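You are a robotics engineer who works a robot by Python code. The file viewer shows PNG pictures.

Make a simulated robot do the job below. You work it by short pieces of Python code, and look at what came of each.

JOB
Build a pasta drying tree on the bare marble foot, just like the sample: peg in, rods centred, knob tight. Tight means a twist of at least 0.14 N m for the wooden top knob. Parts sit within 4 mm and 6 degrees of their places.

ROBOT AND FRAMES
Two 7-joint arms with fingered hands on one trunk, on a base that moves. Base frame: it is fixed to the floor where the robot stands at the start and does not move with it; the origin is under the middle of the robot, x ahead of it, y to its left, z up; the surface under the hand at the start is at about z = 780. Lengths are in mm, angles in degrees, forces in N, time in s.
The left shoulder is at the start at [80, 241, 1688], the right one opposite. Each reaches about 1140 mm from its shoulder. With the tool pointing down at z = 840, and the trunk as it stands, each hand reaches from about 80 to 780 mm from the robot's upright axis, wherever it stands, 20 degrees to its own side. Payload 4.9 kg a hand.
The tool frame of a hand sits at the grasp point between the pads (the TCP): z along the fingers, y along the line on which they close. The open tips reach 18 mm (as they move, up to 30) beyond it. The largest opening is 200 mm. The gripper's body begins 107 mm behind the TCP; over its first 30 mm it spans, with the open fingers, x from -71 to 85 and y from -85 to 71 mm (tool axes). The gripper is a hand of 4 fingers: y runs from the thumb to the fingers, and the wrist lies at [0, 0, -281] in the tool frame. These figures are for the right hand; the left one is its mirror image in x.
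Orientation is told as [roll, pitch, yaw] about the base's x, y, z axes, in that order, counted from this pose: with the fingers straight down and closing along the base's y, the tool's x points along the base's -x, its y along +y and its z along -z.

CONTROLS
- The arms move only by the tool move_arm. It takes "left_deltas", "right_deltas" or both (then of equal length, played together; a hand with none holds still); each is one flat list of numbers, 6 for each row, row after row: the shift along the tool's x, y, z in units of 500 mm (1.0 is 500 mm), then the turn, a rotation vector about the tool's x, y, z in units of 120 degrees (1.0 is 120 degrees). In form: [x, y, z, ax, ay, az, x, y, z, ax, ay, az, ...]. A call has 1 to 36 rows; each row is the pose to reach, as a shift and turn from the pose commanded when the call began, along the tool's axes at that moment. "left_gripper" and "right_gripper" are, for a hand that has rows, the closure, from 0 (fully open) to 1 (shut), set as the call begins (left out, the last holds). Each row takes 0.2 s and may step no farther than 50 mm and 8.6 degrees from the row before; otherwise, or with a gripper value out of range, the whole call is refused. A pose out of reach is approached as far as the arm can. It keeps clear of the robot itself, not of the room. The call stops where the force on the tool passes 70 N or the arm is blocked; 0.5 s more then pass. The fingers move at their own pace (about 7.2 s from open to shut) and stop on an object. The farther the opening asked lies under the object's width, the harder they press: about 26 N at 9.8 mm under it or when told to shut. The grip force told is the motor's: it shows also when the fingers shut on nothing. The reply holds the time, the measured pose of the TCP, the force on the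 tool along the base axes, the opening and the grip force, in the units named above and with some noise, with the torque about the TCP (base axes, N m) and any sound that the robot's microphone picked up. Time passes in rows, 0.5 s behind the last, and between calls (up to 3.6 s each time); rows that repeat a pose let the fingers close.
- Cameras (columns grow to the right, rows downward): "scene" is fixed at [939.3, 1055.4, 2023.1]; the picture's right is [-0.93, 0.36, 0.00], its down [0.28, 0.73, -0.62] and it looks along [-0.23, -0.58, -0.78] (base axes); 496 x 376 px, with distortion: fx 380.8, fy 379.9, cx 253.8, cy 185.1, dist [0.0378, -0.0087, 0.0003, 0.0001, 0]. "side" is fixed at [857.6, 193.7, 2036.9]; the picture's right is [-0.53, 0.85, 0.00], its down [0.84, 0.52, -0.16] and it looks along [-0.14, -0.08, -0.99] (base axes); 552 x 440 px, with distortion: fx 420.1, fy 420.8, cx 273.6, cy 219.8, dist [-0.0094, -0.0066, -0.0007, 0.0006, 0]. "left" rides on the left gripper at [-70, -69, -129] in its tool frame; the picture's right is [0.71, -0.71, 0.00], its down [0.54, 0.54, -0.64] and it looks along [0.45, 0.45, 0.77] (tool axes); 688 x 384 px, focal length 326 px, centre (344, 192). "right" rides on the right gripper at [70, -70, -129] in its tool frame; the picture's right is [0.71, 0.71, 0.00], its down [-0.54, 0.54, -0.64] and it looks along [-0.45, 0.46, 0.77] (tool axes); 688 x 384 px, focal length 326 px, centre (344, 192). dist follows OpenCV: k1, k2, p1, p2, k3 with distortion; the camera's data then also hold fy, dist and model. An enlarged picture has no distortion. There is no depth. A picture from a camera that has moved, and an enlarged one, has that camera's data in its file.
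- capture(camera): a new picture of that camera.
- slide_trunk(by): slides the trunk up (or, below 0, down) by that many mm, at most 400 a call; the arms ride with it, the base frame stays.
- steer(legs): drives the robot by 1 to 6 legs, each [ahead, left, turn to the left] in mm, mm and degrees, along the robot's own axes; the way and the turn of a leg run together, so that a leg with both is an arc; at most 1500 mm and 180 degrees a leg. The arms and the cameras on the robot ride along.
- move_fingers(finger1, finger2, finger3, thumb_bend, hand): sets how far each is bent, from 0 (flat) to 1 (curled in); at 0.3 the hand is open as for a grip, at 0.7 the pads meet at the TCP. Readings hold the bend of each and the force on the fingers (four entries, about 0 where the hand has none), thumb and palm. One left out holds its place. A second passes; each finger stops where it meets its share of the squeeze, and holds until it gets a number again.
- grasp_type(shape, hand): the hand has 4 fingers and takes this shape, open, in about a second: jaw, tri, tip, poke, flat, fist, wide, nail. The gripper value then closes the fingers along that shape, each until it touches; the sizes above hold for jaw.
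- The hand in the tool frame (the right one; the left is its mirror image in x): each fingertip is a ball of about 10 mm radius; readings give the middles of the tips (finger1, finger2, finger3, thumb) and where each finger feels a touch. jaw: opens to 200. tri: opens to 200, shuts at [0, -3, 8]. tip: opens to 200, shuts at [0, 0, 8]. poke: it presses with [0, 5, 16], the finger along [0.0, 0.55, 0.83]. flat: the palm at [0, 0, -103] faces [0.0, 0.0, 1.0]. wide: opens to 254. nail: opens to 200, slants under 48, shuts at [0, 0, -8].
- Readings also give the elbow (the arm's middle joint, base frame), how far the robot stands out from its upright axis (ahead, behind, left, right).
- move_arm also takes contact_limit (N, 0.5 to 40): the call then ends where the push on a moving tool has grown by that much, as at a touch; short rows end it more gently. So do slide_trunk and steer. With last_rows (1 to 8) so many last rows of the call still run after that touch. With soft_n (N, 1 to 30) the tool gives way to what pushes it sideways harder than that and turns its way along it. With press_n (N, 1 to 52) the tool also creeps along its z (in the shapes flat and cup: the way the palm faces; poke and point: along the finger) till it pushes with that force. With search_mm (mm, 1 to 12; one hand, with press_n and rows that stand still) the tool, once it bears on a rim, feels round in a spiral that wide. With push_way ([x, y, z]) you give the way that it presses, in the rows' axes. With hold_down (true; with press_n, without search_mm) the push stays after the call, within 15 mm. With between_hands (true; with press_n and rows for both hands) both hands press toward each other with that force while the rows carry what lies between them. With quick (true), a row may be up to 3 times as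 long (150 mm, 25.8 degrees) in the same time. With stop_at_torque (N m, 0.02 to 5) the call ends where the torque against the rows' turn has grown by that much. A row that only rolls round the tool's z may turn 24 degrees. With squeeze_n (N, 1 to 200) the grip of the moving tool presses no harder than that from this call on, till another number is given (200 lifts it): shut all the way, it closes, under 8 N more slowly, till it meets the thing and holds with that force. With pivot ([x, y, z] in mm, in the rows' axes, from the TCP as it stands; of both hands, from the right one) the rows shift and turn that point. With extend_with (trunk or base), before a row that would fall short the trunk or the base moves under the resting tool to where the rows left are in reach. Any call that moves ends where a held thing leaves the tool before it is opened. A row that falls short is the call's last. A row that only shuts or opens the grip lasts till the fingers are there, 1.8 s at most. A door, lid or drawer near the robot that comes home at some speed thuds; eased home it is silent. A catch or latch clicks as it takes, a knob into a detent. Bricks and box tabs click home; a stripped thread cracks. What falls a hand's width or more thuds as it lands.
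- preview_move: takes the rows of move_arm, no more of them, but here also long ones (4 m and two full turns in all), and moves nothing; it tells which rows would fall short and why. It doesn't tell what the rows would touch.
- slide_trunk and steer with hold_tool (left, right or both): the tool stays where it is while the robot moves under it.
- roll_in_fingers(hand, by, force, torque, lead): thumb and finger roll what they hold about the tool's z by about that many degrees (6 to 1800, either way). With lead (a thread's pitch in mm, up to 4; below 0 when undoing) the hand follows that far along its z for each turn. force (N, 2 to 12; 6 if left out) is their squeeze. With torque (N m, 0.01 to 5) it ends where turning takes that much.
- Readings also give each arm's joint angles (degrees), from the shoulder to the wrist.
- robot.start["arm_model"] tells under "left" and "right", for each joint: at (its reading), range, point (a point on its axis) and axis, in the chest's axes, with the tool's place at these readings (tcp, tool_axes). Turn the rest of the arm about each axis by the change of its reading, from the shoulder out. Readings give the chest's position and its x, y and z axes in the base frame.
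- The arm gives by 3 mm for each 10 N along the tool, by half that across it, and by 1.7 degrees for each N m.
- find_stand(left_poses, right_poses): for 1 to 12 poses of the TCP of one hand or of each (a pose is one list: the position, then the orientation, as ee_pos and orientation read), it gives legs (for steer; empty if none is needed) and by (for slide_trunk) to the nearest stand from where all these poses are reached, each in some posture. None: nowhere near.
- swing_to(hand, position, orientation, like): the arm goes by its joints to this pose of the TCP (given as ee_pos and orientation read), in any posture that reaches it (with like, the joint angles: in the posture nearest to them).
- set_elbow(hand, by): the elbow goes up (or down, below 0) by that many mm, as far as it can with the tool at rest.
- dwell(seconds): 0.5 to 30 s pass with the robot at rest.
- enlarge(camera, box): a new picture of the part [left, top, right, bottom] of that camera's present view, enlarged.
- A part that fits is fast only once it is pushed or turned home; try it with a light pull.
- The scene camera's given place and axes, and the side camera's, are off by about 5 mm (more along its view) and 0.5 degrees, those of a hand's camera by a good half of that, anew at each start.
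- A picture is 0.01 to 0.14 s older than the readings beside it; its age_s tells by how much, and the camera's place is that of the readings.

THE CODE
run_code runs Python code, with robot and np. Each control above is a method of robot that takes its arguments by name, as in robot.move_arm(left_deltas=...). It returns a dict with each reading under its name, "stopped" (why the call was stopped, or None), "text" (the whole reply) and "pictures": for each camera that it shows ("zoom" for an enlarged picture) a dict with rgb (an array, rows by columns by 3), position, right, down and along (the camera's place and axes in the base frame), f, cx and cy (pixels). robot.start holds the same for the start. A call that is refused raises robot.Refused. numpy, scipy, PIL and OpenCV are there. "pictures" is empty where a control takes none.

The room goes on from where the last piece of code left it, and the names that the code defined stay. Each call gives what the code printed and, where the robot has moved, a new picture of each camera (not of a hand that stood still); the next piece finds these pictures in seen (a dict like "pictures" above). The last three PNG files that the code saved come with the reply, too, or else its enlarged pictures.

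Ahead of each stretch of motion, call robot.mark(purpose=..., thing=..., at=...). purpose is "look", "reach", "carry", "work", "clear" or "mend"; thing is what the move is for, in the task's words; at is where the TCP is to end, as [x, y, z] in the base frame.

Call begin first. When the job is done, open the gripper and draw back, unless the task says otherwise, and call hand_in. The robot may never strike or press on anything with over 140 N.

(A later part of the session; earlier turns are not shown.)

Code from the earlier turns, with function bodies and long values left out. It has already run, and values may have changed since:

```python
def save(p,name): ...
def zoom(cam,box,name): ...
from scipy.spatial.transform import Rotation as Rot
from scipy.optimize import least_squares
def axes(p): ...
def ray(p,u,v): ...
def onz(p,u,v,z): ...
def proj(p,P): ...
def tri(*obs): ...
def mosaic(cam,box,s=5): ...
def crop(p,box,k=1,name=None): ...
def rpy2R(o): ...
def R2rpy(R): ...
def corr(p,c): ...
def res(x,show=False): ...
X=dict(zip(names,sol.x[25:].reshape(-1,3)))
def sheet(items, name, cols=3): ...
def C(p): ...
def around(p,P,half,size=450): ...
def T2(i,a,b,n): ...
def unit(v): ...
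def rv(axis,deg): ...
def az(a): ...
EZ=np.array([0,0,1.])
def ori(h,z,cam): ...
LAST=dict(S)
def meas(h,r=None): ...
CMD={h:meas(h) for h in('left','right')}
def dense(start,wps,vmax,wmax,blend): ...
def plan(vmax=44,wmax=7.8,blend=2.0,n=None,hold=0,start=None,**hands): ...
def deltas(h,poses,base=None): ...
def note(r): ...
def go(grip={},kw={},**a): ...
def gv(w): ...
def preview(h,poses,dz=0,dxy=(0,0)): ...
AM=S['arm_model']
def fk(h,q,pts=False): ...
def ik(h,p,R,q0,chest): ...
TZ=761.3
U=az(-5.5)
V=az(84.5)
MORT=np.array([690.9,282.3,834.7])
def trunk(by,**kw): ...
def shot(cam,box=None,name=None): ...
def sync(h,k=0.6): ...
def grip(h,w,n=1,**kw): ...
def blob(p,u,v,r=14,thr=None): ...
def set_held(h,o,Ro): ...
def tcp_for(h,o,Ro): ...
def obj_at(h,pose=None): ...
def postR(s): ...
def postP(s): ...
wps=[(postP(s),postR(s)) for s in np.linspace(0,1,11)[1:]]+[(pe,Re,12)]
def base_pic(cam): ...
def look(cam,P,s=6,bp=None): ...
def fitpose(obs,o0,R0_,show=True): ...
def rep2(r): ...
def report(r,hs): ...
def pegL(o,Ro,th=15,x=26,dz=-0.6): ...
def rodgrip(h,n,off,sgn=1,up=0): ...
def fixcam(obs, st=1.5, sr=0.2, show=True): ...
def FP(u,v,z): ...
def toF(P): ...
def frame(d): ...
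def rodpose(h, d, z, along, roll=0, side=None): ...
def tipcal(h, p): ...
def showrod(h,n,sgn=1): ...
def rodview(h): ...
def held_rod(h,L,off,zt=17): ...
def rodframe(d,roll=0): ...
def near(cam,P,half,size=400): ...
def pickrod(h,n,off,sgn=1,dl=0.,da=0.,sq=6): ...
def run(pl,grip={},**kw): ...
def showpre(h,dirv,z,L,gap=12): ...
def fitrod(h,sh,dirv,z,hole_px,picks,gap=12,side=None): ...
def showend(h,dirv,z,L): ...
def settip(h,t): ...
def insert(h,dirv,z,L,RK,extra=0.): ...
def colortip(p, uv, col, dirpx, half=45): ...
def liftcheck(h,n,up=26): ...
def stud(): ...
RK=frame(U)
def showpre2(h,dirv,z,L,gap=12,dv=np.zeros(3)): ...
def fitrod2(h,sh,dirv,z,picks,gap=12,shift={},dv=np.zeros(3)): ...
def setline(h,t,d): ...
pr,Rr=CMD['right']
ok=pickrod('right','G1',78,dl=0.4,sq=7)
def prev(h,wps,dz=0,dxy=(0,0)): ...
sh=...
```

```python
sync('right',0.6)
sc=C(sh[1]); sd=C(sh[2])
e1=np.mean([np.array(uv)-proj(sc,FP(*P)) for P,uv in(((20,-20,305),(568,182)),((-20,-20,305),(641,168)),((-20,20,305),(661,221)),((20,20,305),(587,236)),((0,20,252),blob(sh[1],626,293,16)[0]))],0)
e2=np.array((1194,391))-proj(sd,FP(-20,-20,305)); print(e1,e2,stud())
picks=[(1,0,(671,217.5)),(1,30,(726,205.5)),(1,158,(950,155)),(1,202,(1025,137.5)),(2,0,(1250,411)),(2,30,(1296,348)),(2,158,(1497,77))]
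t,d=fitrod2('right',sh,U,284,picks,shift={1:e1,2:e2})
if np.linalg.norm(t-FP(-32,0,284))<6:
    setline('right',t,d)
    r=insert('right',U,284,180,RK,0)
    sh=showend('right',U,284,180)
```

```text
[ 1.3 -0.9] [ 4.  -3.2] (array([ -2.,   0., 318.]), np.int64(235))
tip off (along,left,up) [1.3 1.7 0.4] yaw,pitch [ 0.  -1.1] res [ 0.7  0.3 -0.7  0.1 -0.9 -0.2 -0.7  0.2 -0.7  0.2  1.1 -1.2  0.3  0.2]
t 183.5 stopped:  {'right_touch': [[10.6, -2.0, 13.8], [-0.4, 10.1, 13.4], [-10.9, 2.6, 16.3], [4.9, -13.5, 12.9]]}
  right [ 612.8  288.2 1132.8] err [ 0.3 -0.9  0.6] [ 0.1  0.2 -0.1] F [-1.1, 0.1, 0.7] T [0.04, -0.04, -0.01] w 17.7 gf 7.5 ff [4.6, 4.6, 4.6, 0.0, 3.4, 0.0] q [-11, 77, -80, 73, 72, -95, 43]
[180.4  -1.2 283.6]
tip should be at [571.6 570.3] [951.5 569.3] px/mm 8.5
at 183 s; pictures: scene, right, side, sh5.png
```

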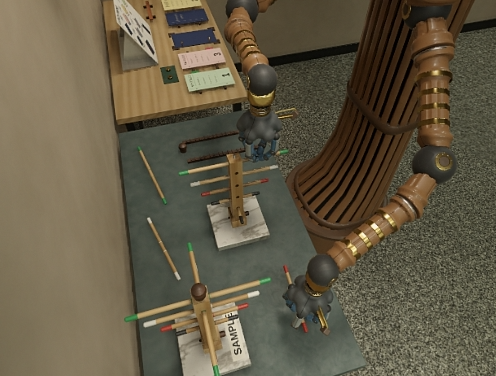

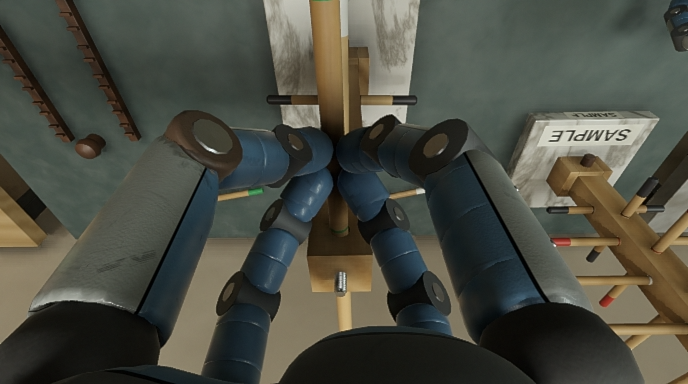

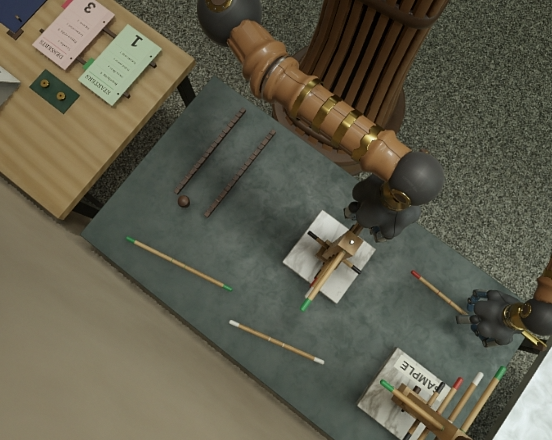

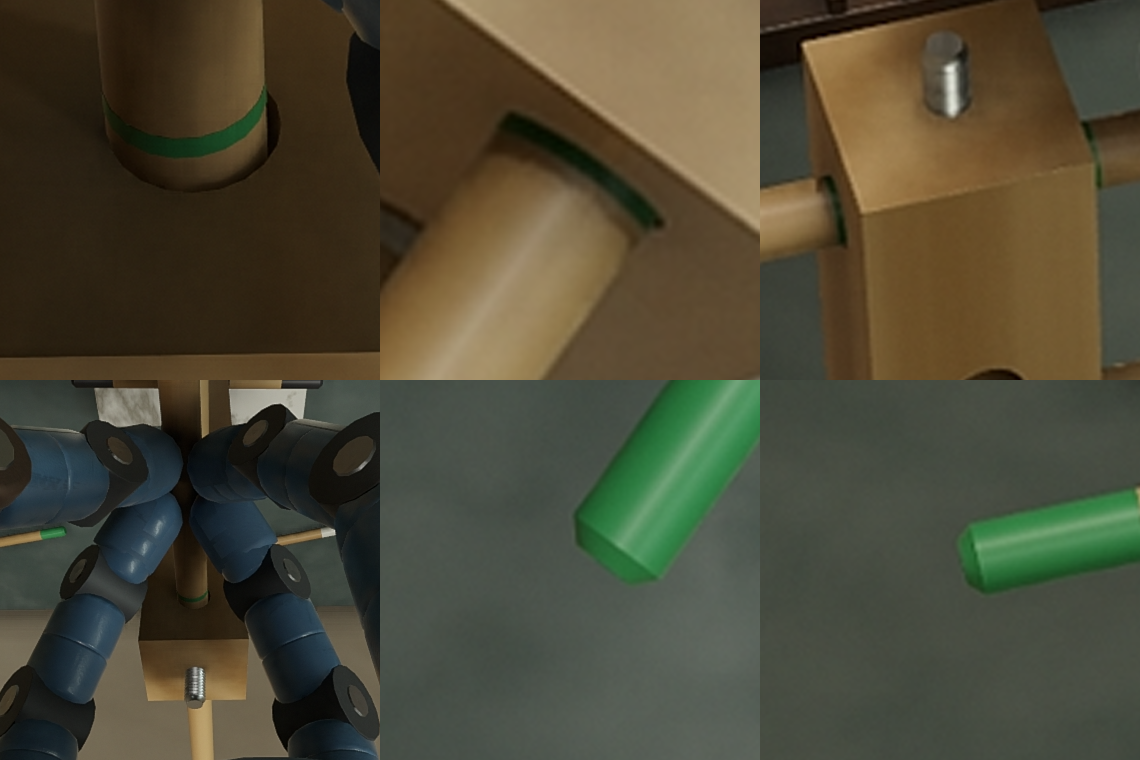

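```python
r=go(right=[(CMD['right'][0]+1.9*U+0.6*V,None,2)],blend=0)
robot.mark(purpose='clear',thing='green rod',at=(CMD['right'][0]+25*EZ-50*V).tolist())
r=grip('right',28)
sheet([near('right',FP(-20,0,288),130,250),near('side',FP(20,0,284),35,250)],'b')
def margin_ik(h,p,R,q0,chest,extra=None):
    lo,hi=np.array(AM[h]['range']).T; q0=np.clip(q0,lo+1,hi-1)
    def f(q):
        a,B=fk(h,q); m=np.minimum(q-lo,hi-q); return np.r_[a+chest-p,300*Rot.from_matrix(B@R.T).as_rotvec(),0.002*(q-q0),0.05*np.maximum(0,15-m)]
    s1=least_squares(f,q0,bounds=(lo,hi)); q=s1.x; return q,np.linalg.norm(s1.fun[:6]),fk(h,q,True)[2][3]+chest,np.minimum(q-lo,hi-q).min()
ch=np.array(LAST['chest position']); print(ch,LAST['left_elbow'])
keysL=[rodgrip('left','R2',99),rodpose('left',-V,130,252),rodpose('left',-V,130,99)]
for b in [(0,0,-120),(70,0,0),(100,40,0),(120,80,0),(210,200,0),(210,200,-80),(220,120,-120)]:
    q=np.array(LAST['left_joint angles']); print(b,end=': ')
    for p,R in keysL:
        q,e,el,m=margin_ik('left',p,R,q,ch+b); print('err %.1f margin %.0f'%(e,m),el.round(),end=' | ')
    print()
keysR=[rodgrip('right','W2',100,-1),rodpose('right',V,194,282),rodpose('right',V,194,100),rodgrip('right','G2',78,-1),rodpose('right',V,258,290),rodpose('right',V,258,78)]
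for b in [(210,200,-80),(220,120,-120),(200,150,-150),(240,240,0)]:
    q=np.array([20,60,-80,60,60,-70,-80.]); print(b)
    for p,R in keysR:
        q,e,el,m=margin_ik('right',p,R,q,ch+b); print('   err %.1f margin %.0f'%(e,m),el.round(),q.round())
```

```text
t 183.9 stopped:  {'right_touch': [[11.4, -1.9, 14.1], [-0.5, 10.9, 13.8], [-11.2, 3.2, 15.9], [5.5, -12.7, 13.0]]}
  right [ 615.8  288.4 1133.2] err [ 1.4 -1.1  1. ] [ 0.1  0.2 -0.1] F [0.5, 0.3, 0.9] T [0.04, 0.0, 0.0] w 17.7 gf 7.4 ff [4.5, 4.7, 4.6, 0.0, 3.4, 0.0] q [-11, 77, -80, 72, 72, -95, 43]
t 184.7 stopped:  {'right_mean force': [-0.2, 0.14, 0.17]}
  right [ 615.7  288.3 1133.2] err [ 1.3 -1.2  1. ] [ 0.1  0.2 -0.1] F [0.8, 0.2, -0.3] T [0.0, 0.01, 0.01] w 28.4 gf 0.1 ff [0.1, 0.0, 0.0, 0.0, 0.1, 0.0] q [-11, 77, -80, 72, 72, -95, 43]
  tips [[22.7, -0.4, 7.8], [0.0, 23.6, 7.7], [-24.2, 0.3, 7.9], [0.0, -23.7, 8.4]] [0.65, 0.64, 0.65, 0.64]
[   7.1    4.8 1487.8] [222.1, 596.7, 1254.1]
(0, 0, -120): err 4.7 margin 0 [ 238.  617. 1169.] | err 53.4 margin 0 [ 241.  628. 1193.] | err 80.8 margin 0 [ 241.  626. 1188.] | 
(70, 0, 0): err 0.0 margin 3 [ 276.  586. 1222.] | err 1.2 margin 0 [ 306.  611. 1277.] | err 26.1 margin 0 [ 293.  568. 1208.] | 
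(100, 40, 0): err 0.0 margin 12 [ 253.  618. 1194.] | err 0.0 margin 2 [ 312.  622. 1219.] | err 19.4 margin 0 [ 316.  583. 1179.] | 
(120, 80, 0): err 0.0 margin 15 [ 243.  669. 1201.] | err 0.0 margin 4 [ 322.  659. 1211.] | err 20.7 margin 0 [ 327.  593. 1149.] | 
(210, 200, 0): err 0.0 margin 15 [ 237.  779. 1191.] | err 0.0 margin 8 [ 383.  775. 1195.] | err 13.1 margin 0 [ 394.  639. 1096.] | 
(210, 200, -80): err 0.0 margin 15 [ 219.  779. 1114.] | err 0.0 margin 4 [ 413.  799. 1157.] | err 43.9 margin 0 [ 410.  692. 1051.] | 
(220, 120, -120): err 0.0 margin 15 [ 215.  700. 1079.] | err 0.0 margin 6 [ 379.  746. 1141.] | err 14.7 margin 0 [ 442.  685. 1084.] | 
(210, 200, -80)
   err 0.0 margin 41 [ 683.  -48. 1189.] [   8.   60.  -84.   47.   64.  -74. -103.]
   err 0.0 margin 9 [ 529. -386. 1261.] [  61.   71.  -96.  138.   73. -100.  -53.]
   err 0.0 margin 15 [ 669. -228. 1260.] [  33.   71.  -92.  128.   73. -100.  -36.]
   err 0.0 margin 45 [ 595. -300. 1211.] [  47.   65. -102.   67.   70.  -70. -115.]
   err 0.0 margin 7 [ 544. -403. 1362.] [ 61.  84. -92. 140.  85. -94. -50.]
   err 0.0 margin 20 [ 702. -209. 1360.] [ 28.  84. -90. 127.  85. -94. -31.]
(220, 120, -120)
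   err 0.0 margin 38 [ 702.  -82. 1169.] [  1.  63. -82.  47.  65. -77. -97.]
   err 0.0 margin 9 [ 624. -406. 1256.] [  48.   75.  -91.  138.   79. -100.  -39.]
   err 0.0 margin 16 [ 723. -226. 1261.] [ 20.  76. -88. 123.  79. -99. -28.]
   err 0.0 margin 43 [ 626. -374. 1198.] [  44.   69. -104.   76.   72.  -72. -103.]
   err 0.0 margin 8 [ 630. -420. 1384.] [ 48.  92. -88. 139.  93. -90. -38.]
   err 0.0 margin 25 [ 740. -206. 1386.] [ 17.  92. -89. 121.  92. -90. -26.]
(200, 150, -150)
   err 0.0 margin 36 [ 690.  -74. 1153.] [  4.  64. -82.  48.  66. -79. -99.]
   err 0.0 margin 10 [ 589. -401. 1253.] [  51.   79.  -88.  137.   84. -100.  -44.]
   err 0.0 margin 16 [ 700. -227. 1260.] [ 24.  79. -86. 123.  83. -99. -31.]
   err 0.0 margin 41 [ 608. -352. 1184.] [  45.   71. -102.   74.   74.  -74. -107.]
   err 0.0 margin 10 [ 584. -414. 1385.] [ 53.  95. -85. 137.  97. -89. -45.]
   err 0.0 margin 26 [ 709. -209. 1390.] [ 21.  96. -88. 121.  97. -89. -30.]
(240, 240, 0)
   err 0.0 margin 44 [ 687.  -26. 1231.] [  11.   54.  -87.   46.   61.  -68. -105.]
   err 0.0 margin 8 [ 489. -375. 1317.] [  72.   69. -110.  139.   62.  -93.  -59.]
   err 0.0 margin 15 [ 638. -227. 1271.] [  42.   62. -102.  131.   61. -100.  -40.]
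   err 0.0 margin 44 [ 598. -254. 1247.] [  49.   58. -103.   60.   67.  -65. -122.]
   err 0.0 margin 5 [ 494. -383. 1343.] [  71.   72. -101.  142.   70.  -98.  -58.]
   err 0.0 margin 15 [ 683. -206. 1326.] [  36.   69.  -95.  132.   71. -100.  -34.]
at 185 s; pictures: scene, right, side, b.png
```

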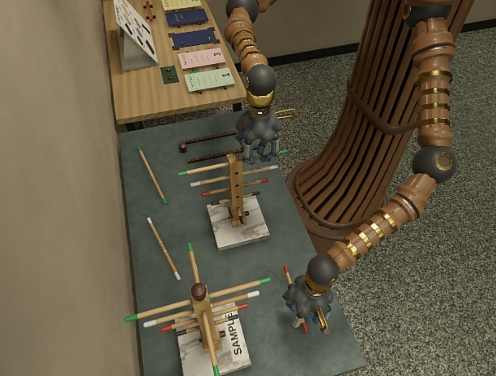

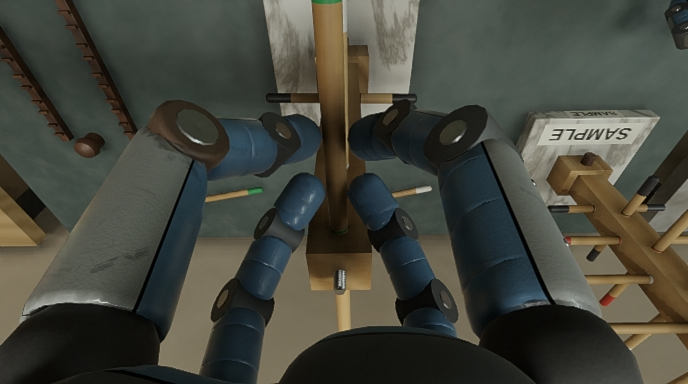

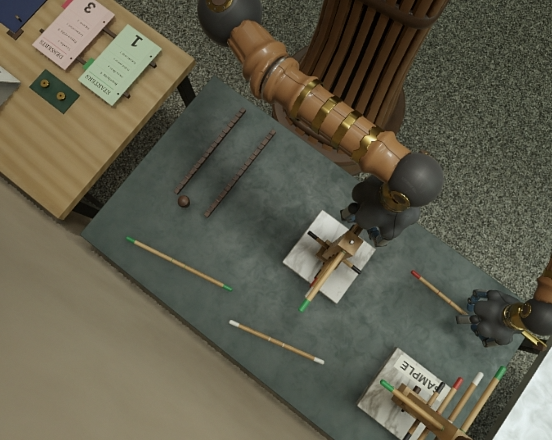

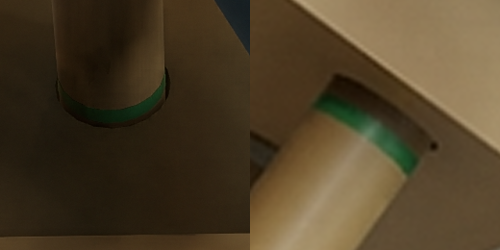

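```python
for b in [(200,150,0),(180,170,0),(200,150,-150)]:
  for rl in (15,25,35):
    q=np.array(LAST['left_joint angles']); print(b,rl,end=': ')
    for p,R in [rodgrip('left','R2',99),rodpose('left',-V,128,252,rl,U),rodpose('left',-V,128,99,rl,U)]:
        q,e,el,m=margin_ik('left',p,R,q,ch+b); print('e%.0f m%.0f'%(e,m),el.round().astype(int).tolist(),q.round().astype(int).tolist(),end=' | ')
    print()
for b in [(180,170,-150),(170,130,-200)]:
    q=np.array([20,60,-80,60,60,-70,-80.]); print(b,end=' ')
    for p,R in keysR+[(FP(0,0,350),ori('right',-EZ,-U))]:
        q,e,el,m=margin_ik('right',p,R,q,ch+b); print('e%.0f m%.0f j4 %.0f'%(e,m,q[3]),end=' | ')
    print()
```

```text
(200, 150, 0) 15: e0 m15 [235, 733, 1194] [-76, -51, 66, 94, 48, -75, -139] | e0 m20 [268, 705, 1162] [-80, -45, 73, 127, 39, -92, -113] | e0 m14 [330, 652, 1122] [-92, -37, 67, 133, 27, -100, -98] | 
(200, 150, 0) 25: e0 m15 [235, 733, 1194] [-76, -51, 66, 94, 48, -75, -139] | e0 m16 [209, 682, 1149] [-68, -43, 65, 131, 32, -81, -118] | e0 m10 [257, 623, 1101] [-75, -33, 54, 137, 15, -91, -105] | 
(200, 150, 0) 35: e0 m15 [235, 733, 1194] [-76, -51, 66, 94, 48, -75, -139] | e0 m14 [152, 660, 1148] [-57, -44, 56, 133, 27, -68, -121] | e0 m8 [191, 608, 1102] [-60, -35, 39, 139, 6, -78, -108] | 
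(180, 170, 0) 15: e0 m15 [236, 755, 1194] [-79, -51, 67, 94, 48, -75, -136] | e0 m21 [279, 728, 1165] [-86, -45, 75, 126, 39, -92, -110] | e0 m11 [318, 622, 1093] [-95, -30, 72, 130, 23, -104, -103] | 
(180, 170, 0) 25: e0 m15 [236, 755, 1194] [-79, -51, 67, 94, 48, -75, -136] | e0 m17 [218, 705, 1146] [-74, -42, 66, 130, 31, -82, -114] | e0 m13 [269, 637, 1097] [-83, -32, 58, 134, 15, -93, -102] | 
(180, 170, 0) 35: e0 m15 [236, 755, 1194] [-79, -51, 67, 94, 48, -75, -136] | e0 m15 [161, 685, 1142] [-62, -42, 57, 132, 25, -69, -117] | e0 m10 [205, 626, 1094] [-67, -33, 43, 137, 5, -80, -105] | 
(200, 150, -150) 15: e0 m15 [213, 735, 1050] [-72, -51, 79, 111, 50, -95, -139] | e0 m11 [330, 760, 1078] [-91, -54, 92, 136, 56, -104, -103] | e10 m0 [414, 686, 1022] [-107, -45, 90, 143, 46, -114, -87] | 
(200, 150, -150) 25: e0 m15 [213, 735, 1050] [-72, -51, 79, 111, 50, -95, -139] | e0 m5 [275, 718, 1024] [-81, -46, 88, 142, 46, -100, -111] | e7 m0 [404, 723, 1055] [-104, -52, 81, 147, 39, -104, -82] | 
(200, 150, -150) 35: e0 m15 [213, 735, 1050] [-72, -51, 79, 111, 50, -95, -139] | e0 m2 [216, 662, 981] [-67, -38, 80, 145, 38, -92, -120] | e34 m0 [295, 412, 889] [-29, -4, 29, 147, 5, -111, -136] | 
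(180, 170, -150) e0 m37 j4 43 | e0 m12 j4 135 | e0 m16 j4 122 | e0 m41 j4 69 | e0 m12 j4 135 | e0 m25 j4 120 | e0 m15 j4 109 | 
(170, 130, -200) e0 m34 j4 40 | e0 m15 j4 132 | e0 m17 j4 117 | e0 m38 j4 72 | e0 m16 j4 131 | e0 m22 j4 114 | e0 m15 j4 101 |
at 185 s; pictures: none, as the robot has not moved
```

```python
pr,Rr=CMD['right']
Rw=rodgrip('right','W2',100,-1)[1]
robot.mark(purpose='clear',thing='green rod',at=[700,-190,1030])
r=go(right=[(pr-6*U+18*EZ,None,11),(pr-22*U+26*EZ-70*V,None,30),(np.array([700,-190,1030.]),Rw)],grip={'right':gv(32)})
robot.mark(purpose='reach',thing='red rod',at=rodgrip('left','R2',99)[0].tolist())
r=note(robot.steer(legs=[[180,160,0]],hold_tool='left')); report(r,['left','right']); print(r['robot x, y, heading'],r['chest position'],r['left_elbow'],r['right_elbow'])
CMD['left']=meas('left'); CMD['right']=meas('right')
prev('left',[rodgrip('left','R2',99,up=18),rodgrip('left','R2',99),rodgrip('left','R2',99,up=30),(np.array([610,560,870.]),None),rodpose('left',-V,128,252,20,U),rodpose('left',-V,128,99,20,U)])
print(robot.preview_move(left_deltas=[0]*6)['text']); p,R=meas('left'); print([(p+R@np.array(t)).round().tolist() for t in LAST['left_fingertips']])
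```

```text
t 189.1 stopped:  {}
  right [ 698.6 -190.2 1026.7] err [-1.4 -0.2 -3.3] [ 0.1  0.2 -0.2] F [-0.1, 0.0, -0.5] T [0.01, 0.01, -0.01] w 32.2 gf 0.0 ff [0.0, 0.0, 0.0, 0.1, 0.0, 0.0] q [42, 77, -100, 96, 76, -82, -89]
t 194.4 stopped:  {}
  left [621.6 716.6 833.7] err [-7.   4.9  0.3] [ 0.1 -0.1  0.3] F [-0.4, 0.4, -0.1] T [0.04, 0.02, -0.02] w 32.5 gf 0.1 ff [0.0, 0.0, 0.1, 0.1, 0.1, 0.0] q [-73, -53, 67, 104, 48, -76, -134]
  right [ 877.8  -22.8 1028.4] err [177.8 167.2  -1.6] [0.3 0.  0.1] F [0.4, 0.4, 0.1] T [0.0, 0.05, 0.02] w 32.2 gf 0.1 ff [0.0, 0.1, 0.0, 0.1, 0.1, 0.0] q [42, 77, -100, 95, 76, -82, -89]
[178.5, 165.0, 0.6] [181.9, 163.2, 1487.7] [189.3, 747.4, 1207.9] [611.7, -336.8, 1378.2]
['every row is in reach']
every row is in reach
left fingertips at the last pose, as now bent (base frame): [[607.0, 737.0, 824.0], [602.0, 701.0, 824.0], [639.0, 696.0, 827.0], [643.0, 732.0, 828.0]]
[[607.0, 737.0, 824.0], [602.0, 700.0, 824.0], [638.0, 696.0, 827.0], [643.0, 732.0, 828.0]]
at 194 s; pictures: scene, right, left, side
```

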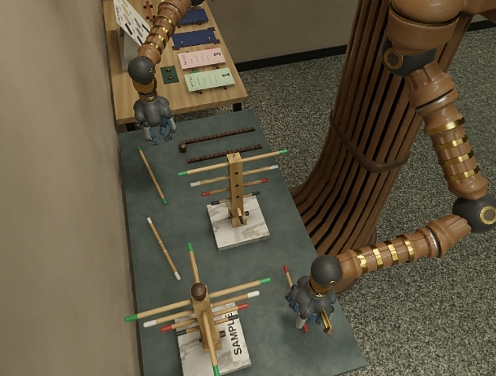

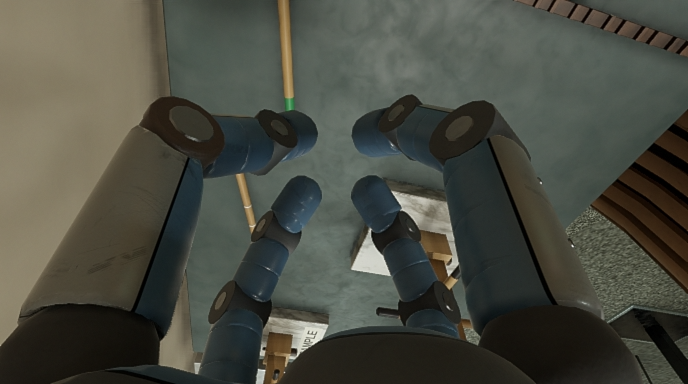

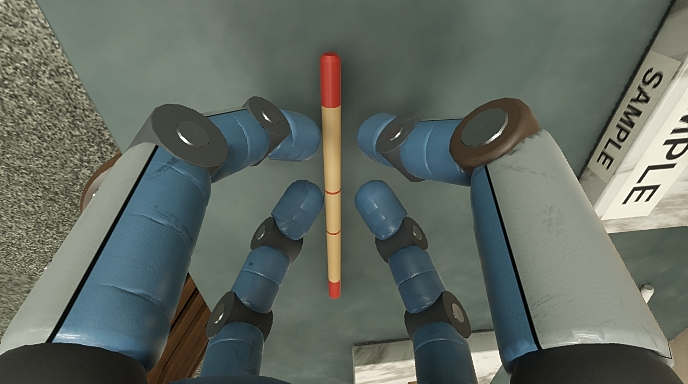

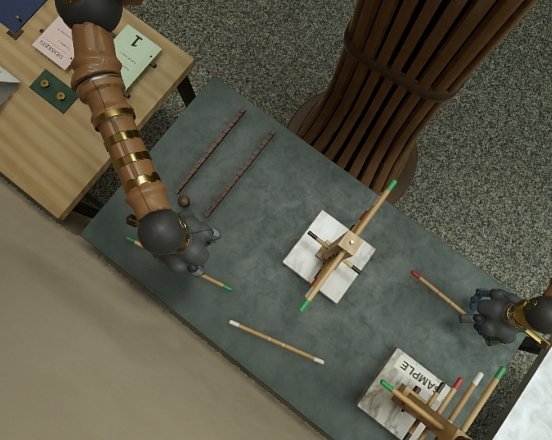

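```python
r=go(left=[rodgrip('left','R2',99,up=18)+(13,)],wmax=3)
sync('left',0.5)
sh=showrod('left','R2')
```

```text
t 196.0 stopped:  {}
  left [627.9 734.5 797.1] err [ 0.4 -0.5  0.8] [-0.   0.2  0.1] F [-0.6, 0.0, 0.3] T [-0.04, 0.02, -0.02] w 32.5 gf 0.1 ff [0.0, 0.0, 0.0, 0.0, 0.0, 0.0] q [-80, -52, 68, 95, 49, -76, -136]
left rod rear [212.7 138.3] front [217.2 568.3] tips [[141.0, 191.0], [151.0, 303.0], [278.0, 301.0], [290.0, 190.0]] 627
scene rod rear [912.2 367.9] front [ 720.  -226.2] tips [[962.0, 327.0], [929.0, 226.0], [834.0, 252.0], [865.0, 353.0]] 3430
at 196 s; pictures: scene, left, side, sh5.png
```

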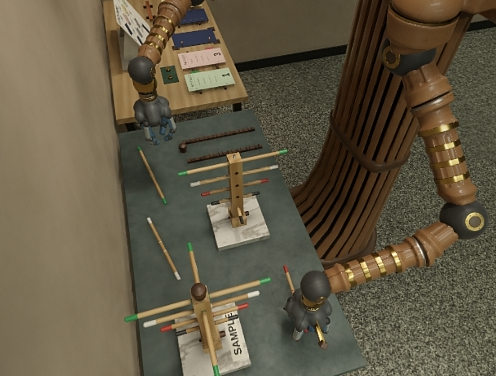

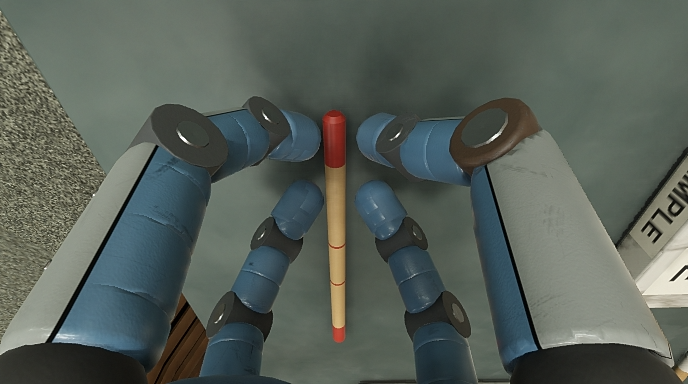

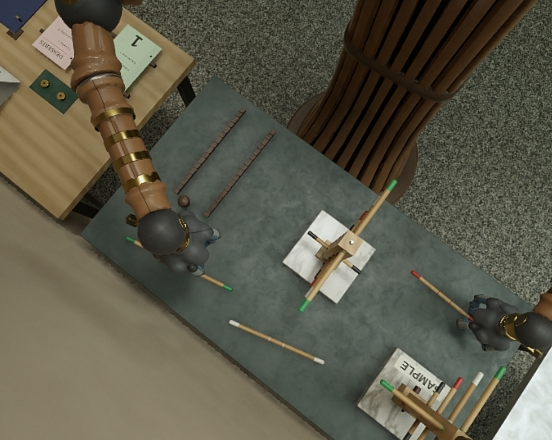

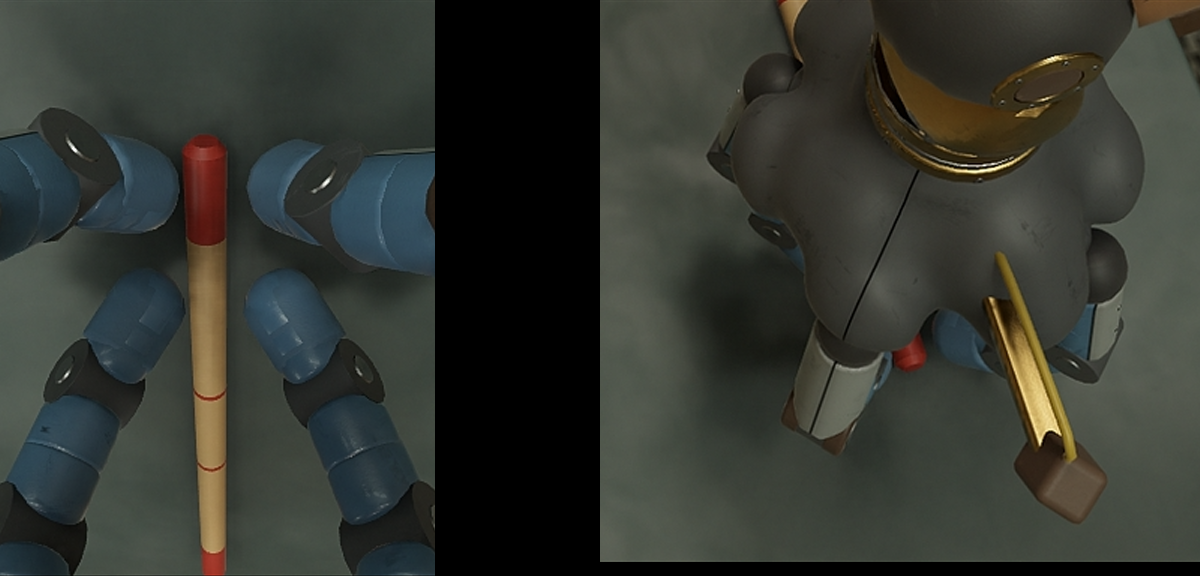

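```python
ok=pickrod('left','R2',99,dl=-2.2,da=0.8,sq=6); print(ok)
if ok:
    RK=rodframe(-V,20)
    if tcp_for('left',FP(0,32,124),RK)[1][0,2]<0: RK=rodframe(-V,-20)
    robot.mark(purpose='carry',thing='red rod',at=tcp_for('left',FP(0,32,124),RK)[0].tolist())
    t,sh=liftcheck('left','R2'); save(sh[0],'b.png')
    if np.linalg.norm(t-obj_at('left')[0])<14:
        settip('left',t)
        wps=[(np.array([618,570,875.]),None,32),tcp_for('left',FP(-8,46,124),RK)+(28,),tcp_for('left',FP(0,32,124),RK)+(8,)]
        if prev('left',wps):
            r=go(left=wps,wmax=6.5); print(r['left_elbow'])
            sh=showpre('left',-V,124,120)
```

```text
t 198.0 stopped: stopped in row 8 (left hand): the force on the tool changed by as much as was asked; the commanded pose now li {'left_touch': [None, [3.9, 24.6, 19.7], [24.3, -4.6, 20.3], None]}
  left [623.9 733.8 777.7] err [-1.3 -0.7  4.4] [-0.   0.2  0.1] F [0.6, 0.0, 0.5] T [-0.02, 0.0, 0.04] w 32.8 gf 0.1 ff [0.0, 0.3, 0.5, 0.0, 0.0, 0.0] q [-80, -52, 68, 93, 49, -75, -137]
t 199.8 stopped:  {'left_mean force': [0.06, -0.08, 2.54], 'left_touch': [[-10.2, -2.0, 12.1], [1.7, 9.7, 11.2], [9.8, 3.1, 12.6], [-4.7, -12.9, 11.4]]}
  left [624.4 735.1 780. ] err [0.5 1.3 2.3] [ 0.1 -0.1 -0. ] F [-0.6, -0.5, 3.3] T [-0.03, 0.03, 0.02] w 16.7 gf 4.5 ff [3.6, 4.0, 4.0, 0.0, 2.9, 0.1] q [-80, -52, 68, 93, 49, -75, -137]
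  tips [[-13.5, 0.8, 7.2], [-0.3, 14.1, 7.3], [14.4, -1.4, 7.1], [0.9, -15.7, 6.5]] [0.69, 0.69, 0.69, 0.66]
True
t 201.5 stopped:  {'left_touch': [[-11.0, -2.4, 15.3], [1.1, 9.9, 14.5], [10.8, 2.5, 16.1], [-4.4, -12.8, 14.3]]}
  left [625.  734.9 804.8] err [1.1 1.1 1.1] [ 0.1 -0.  -0. ] F [0.4, 0.1, 0.1] T [-0.01, -0.01, 0.02] w 15.3 gf 6.5 ff [4.1, 4.4, 3.9, 0.0, 3.3, 0.0] q [-79, -53, 68, 96, 50, -77, -136]
scene tip expected [223.4 113.4] band middle [233.8 130. ] 633
side tip expected [746.3 156.6] band middle [774.3 171.7] 1053
tip [592.3 519.8 793.4] [0. 0.] [-2.1 -2.3  6.1]
tip moved by [-2.1 -2.3  6.1]
['every row is in reach']
t 204.7 stopped:  {'left_touch': [[-10.7, -1.9, 13.2], [1.2, 9.7, 13.4], [10.5, 2.8, 15.3], [-3.5, -12.5, 13.6]]}
  left [708.3 528.5 975.3] err [-0.8 -1.8  1.1] [ 0.2 -0.1 -0.1] F [-1.4, 0.2, -0.5] T [-0.02, -0.03, 0.0] w 15.3 gf 5.6 ff [4.0, 4.6, 3.7, 0.1, 3.4, 0.0] q [-82, -47, 70, 129, 34, -86, -109]
[245.3, 722.3, 1175.7]
left hole [345.  231.1] tip [344.7 195.3] ring1 [ 341.8 -177.1] rear [  333.7 -1218.1] 1953
scene hole [899.1  84.5] tip [904.4 100.3] ring1 [949.6 236.6] rear [1023.1  458. ] 2264
side hole [108.6 537.7] tip [131.4 554.8] ring1 [318.8 695.6] rear [596.4 904.2] 2515
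left hole [746.4 796.7] tip [746.3 789.6] ring1 [745.7 715.8] rear [744.1 509.6] 387
at 205 s; pictures: scene, left, side, b.png, sh5.png
```

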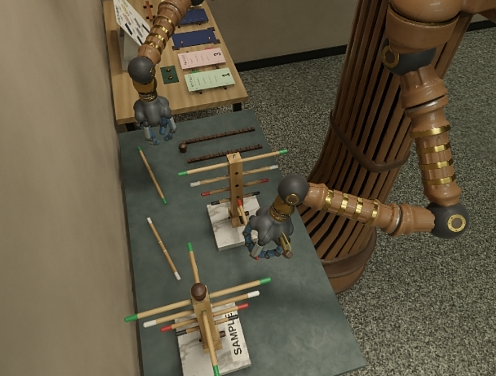

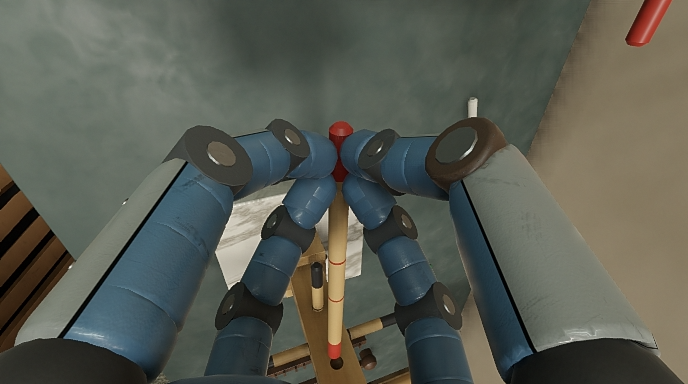

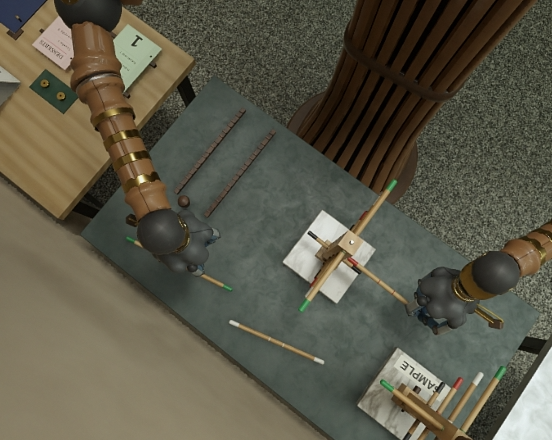

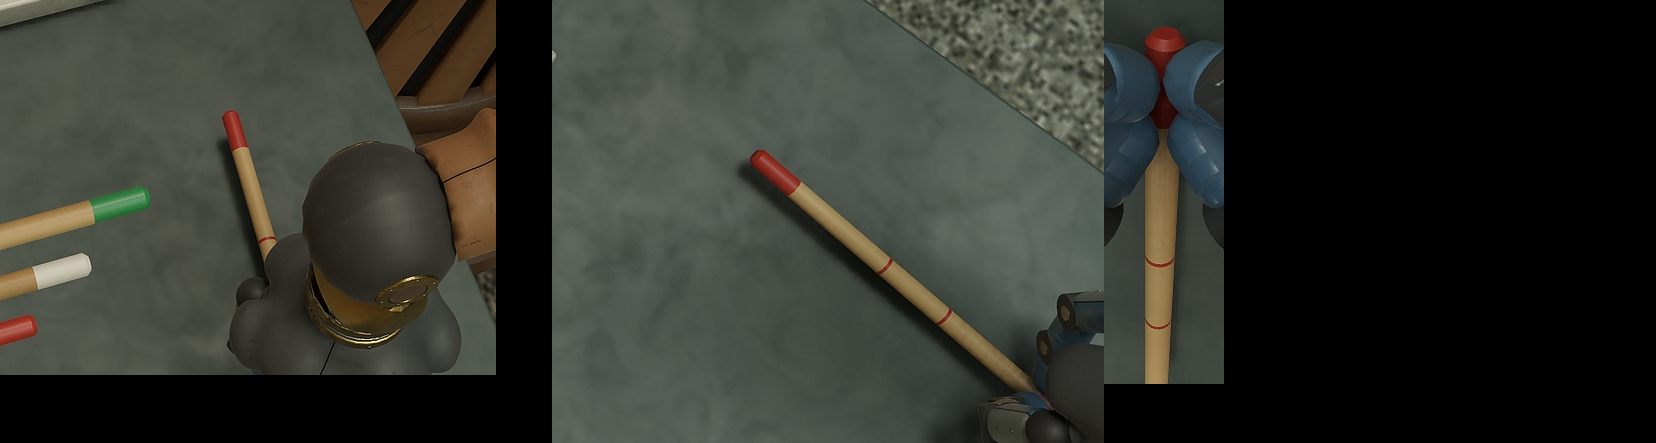

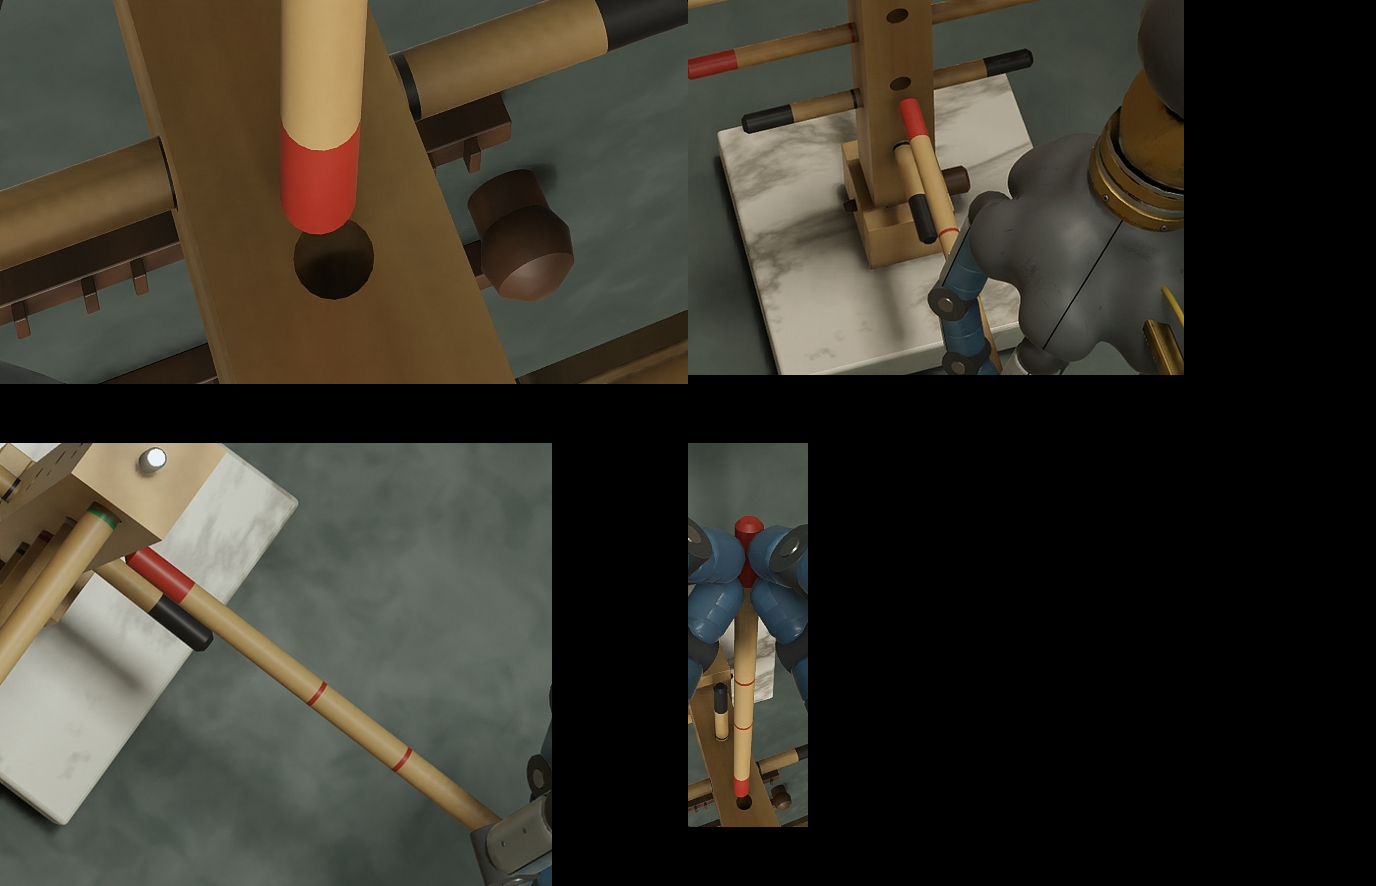

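```python
sync('left',0.5)
fitrod('left',sh,-V,124,(334,257),[(0,3,(318.5,196)),(0,30,(321,111)),(1,3,(908,105)),(1,98,(949,235.5)),(2,30,(187,593)),(2,98,(317,694)),(2,142,(402.5,759))])
r=insert('left',-V,124,120,RK,0); print(r['left_elbow'])
sh=showend('left',-V,124,120)
```

```text
tip off (along,left,up) [ 1.  -1.4 -3.8] yaw,pitch [-0.7 -1.9] res [-0.4  0.1 -0.4  0.8 -0.2  1.2  0.4  0.  -0.3  1.6 -0.2 -0.2 -0.4 -0.1] sd [0.22, 0.22, 0.31, 0.19, 0.49]
tip in tool: along 217.06206473851546 z 14.18031285880794
t 212.1 stopped:  {'left_touch': [[-9.9, -1.1, 14.3], [0.4, 9.8, 13.7], [10.5, 3.0, 15.8], [-4.0, -12.2, 14.8]]}
  left [693.4 380.6 972.5] err [0.5 1.  1.2] [ 0.1 -0.2 -0.3] F [0.1, -0.3, -0.2] T [-0.02, 0.03, -0.01] w 15.3 gf 5.8 ff [4.0, 4.4, 3.8, 0.0, 3.0, 0.1] q [-92, -37, 65, 133, 23, -95, -96]
[  -0.8 -119.   124.7]
[295.5, 659.1, 1123.2]
tip should be at [569.  568.7] [949.5 570. ] px/mm 7.3
at 212 s; pictures: scene, left, side, sh5.png
```

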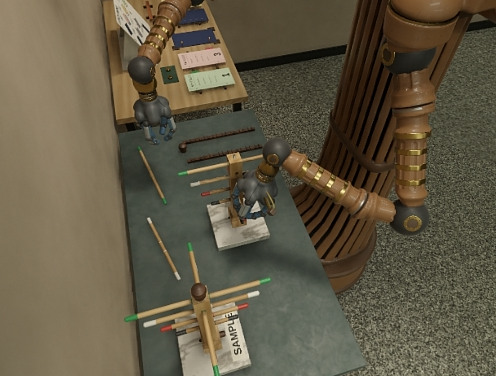

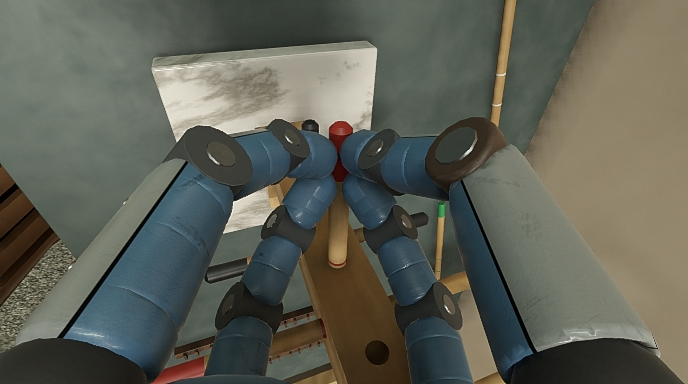

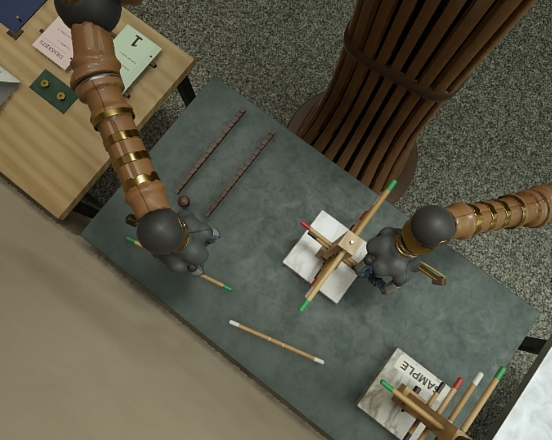

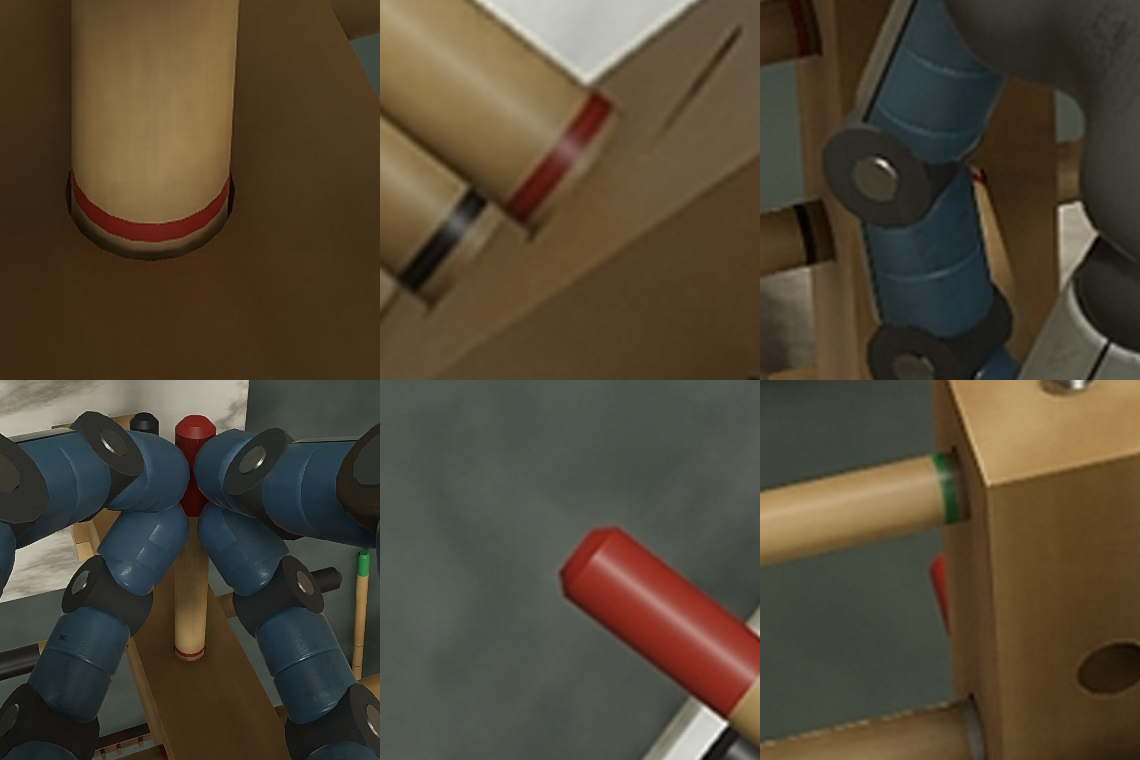

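```python
pl_,Rl=CMD['left']
park=(np.array([600,630,1025.]),ori('left',-EZ+0.1*U,V))
wps=[(pl_-16*Rl[:,2]+10*V,None,11),(pl_-26*Rl[:,2]+70*V-10*U,None,30),park]
robot.mark(purpose='clear',thing='red rod',at=park[0].tolist())
r=grip('left',28)
if prev('left',wps):
    r=go(left=wps)
    robot.mark(purpose='reach',thing='white rod',at=rodgrip('right','W2',97,-1)[0].tolist())
    r=trunk(-170); sync('right',0.5)
    wps=[rodgrip('right','W2',97,-1,up=45)+(30,),rodgrip('right','W2',97,-1,up=18)+(14,)]
    print(prev('right',wps+[rodgrip('right','W2',97,-1),rodgrip('right','W2',97,-1,up=40),(FP(215,-292,135),None),rodpose('right',V,194,280),rodpose('right',V,194,97)]))
    p=dict(robot.capture(camera='right')['pictures']['right']); p['cam']='right'
    a=shot('right',[0,0,200,112],'a'); print([proj(C(a),FP(u,v,TZ-MORT[2])) for u in(410,430,450) for v in(-380,-300)],toF(X['T1']),toF(rodgrip('right','W2',97,-1)[0]))
```

```text
t 213.0 stopped:  {'left_mean force': [-0.03, -0.03, 0.1]}
  left [693.4 380.7 972.5] err [0.5 1.1 1.2] [ 0.1 -0.2 -0.3] F [-0.2, 1.0, -0.3] T [-0.04, -0.01, -0.03] w 27.5 gf 0.1 ff [0.1, 0.0, 0.0, 0.0, 0.0, 0.0] q [-92, -37, 65, 133, 23, -95, -96]
  tips [[-23.5, -0.6, 8.1], [-0.5, 24.4, 7.6], [24.1, 0.1, 7.8], [0.0, -24.4, 8.4]] [0.64, 0.64, 0.64, 0.65]
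['every row is in reach']
t 216.0 stopped:  {}
  left [ 601.7  633.3 1023.9] err [ 1.7  3.3 -1.1] [-0.3 -0.4 -0.1] F [0.0, -0.6, -0.4] T [0.0, 0.01, 0.01] w 27.7 gf 0.0 ff [0.1, 0.0, 0.0, 0.1, 0.0, 0.0] q [-72, -56, 77, 131, 55, -97, -118]
t 218.6 stopped:  {}
  left [599.5 632.  854.1] err [-0.5  2.  -0.9] [-0.3 -0.4 -0.1] F [-0.6, 0.5, 1.2] T [0.01, -0.03, -0.02] w 27.7 gf 0.0 ff [0.0, 0.0, 0.1, 0.0, 0.0, 0.0] q [-72, -56, 77, 132, 55, -98, -118]
  right [877.4 -23.6 858.2] err [-0.4 -0.8 -0.2] [-0.1 -0.  -0. ] F [0.2, -0.2, 0.3] T [0.02, 0.02, 0.02] w 32.2 gf 0.1 ff [0.0, 0.0, 0.0, 0.1, 0.0, 0.0] q [42, 77, -100, 95, 76, -82, -89]
chest [180.7, 162.7, 1318.6]
['every row is in reach']
True
[array([-108.9, -708.4]), array([103.8, -26.3]), array([-288.9, -769.7]), array([-26. , -60.2]), array([-477.2, -833.8]), array([-160.3,  -95.3])] [ 409.6 -643.2  -74.4] [319.  -66.6 -56.4]
at 219 s; pictures: scene, right, left, side, a.png
```

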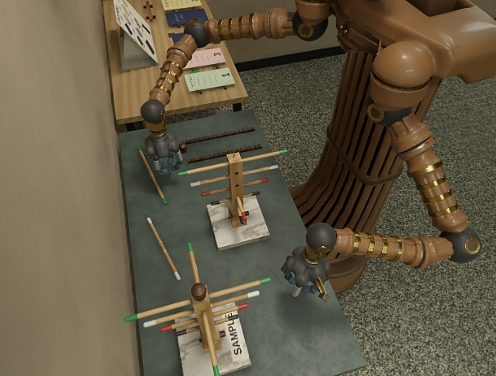

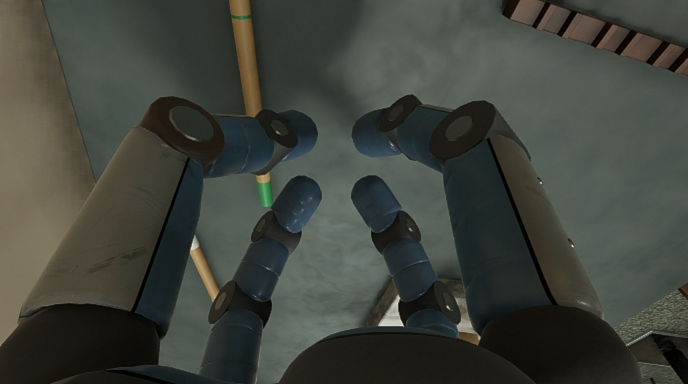

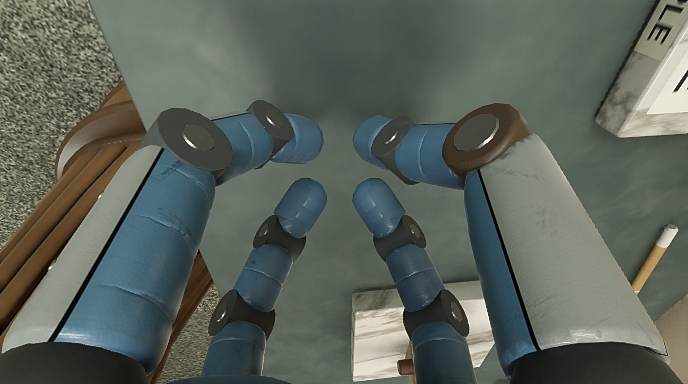

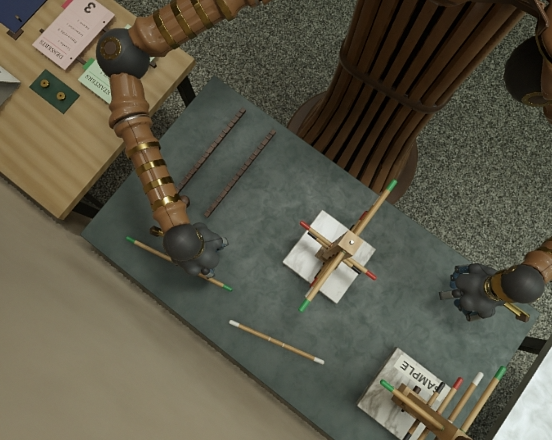

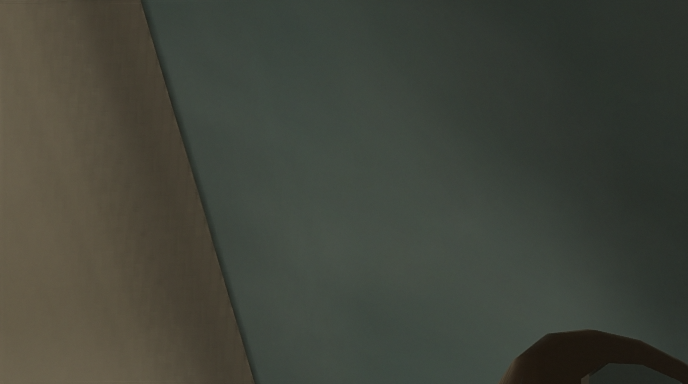

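```python
r=go(right=wps); print(r['right_elbow']); sync('right',0.5)
sh=showrod('right','W2',-1)
```

```text
t 221.5 stopped:  {}
  right [1001.9  186.   795.6] err [-0.1  0.6 -0.7] [0.1 0.2 0.2] F [0.3, 0.6, 0.4] T [-0.01, 0.01, 0.01] w 32.2 gf 0.2 ff [0.0, 0.0, 0.1, 0.0, 0.1, 0.0] q [5, 72, -92, 48, 78, -77, -99]
[686.5, -69.0, 1180.1]
right rod rear [206.3  11.7] front [213.7 585.4] tips [[278.0, 181.0], [271.0, 295.0], [145.0, 294.0], [132.0, 183.0]] 627
scene rod rear [855.3 215. ] front [1133.3  762.5] tips [[913.0, 228.0], [946.0, 290.0], [867.0, 330.0], [834.0, 268.0]] 3400
at 222 s; pictures: scene, right, side, sh5.png
```

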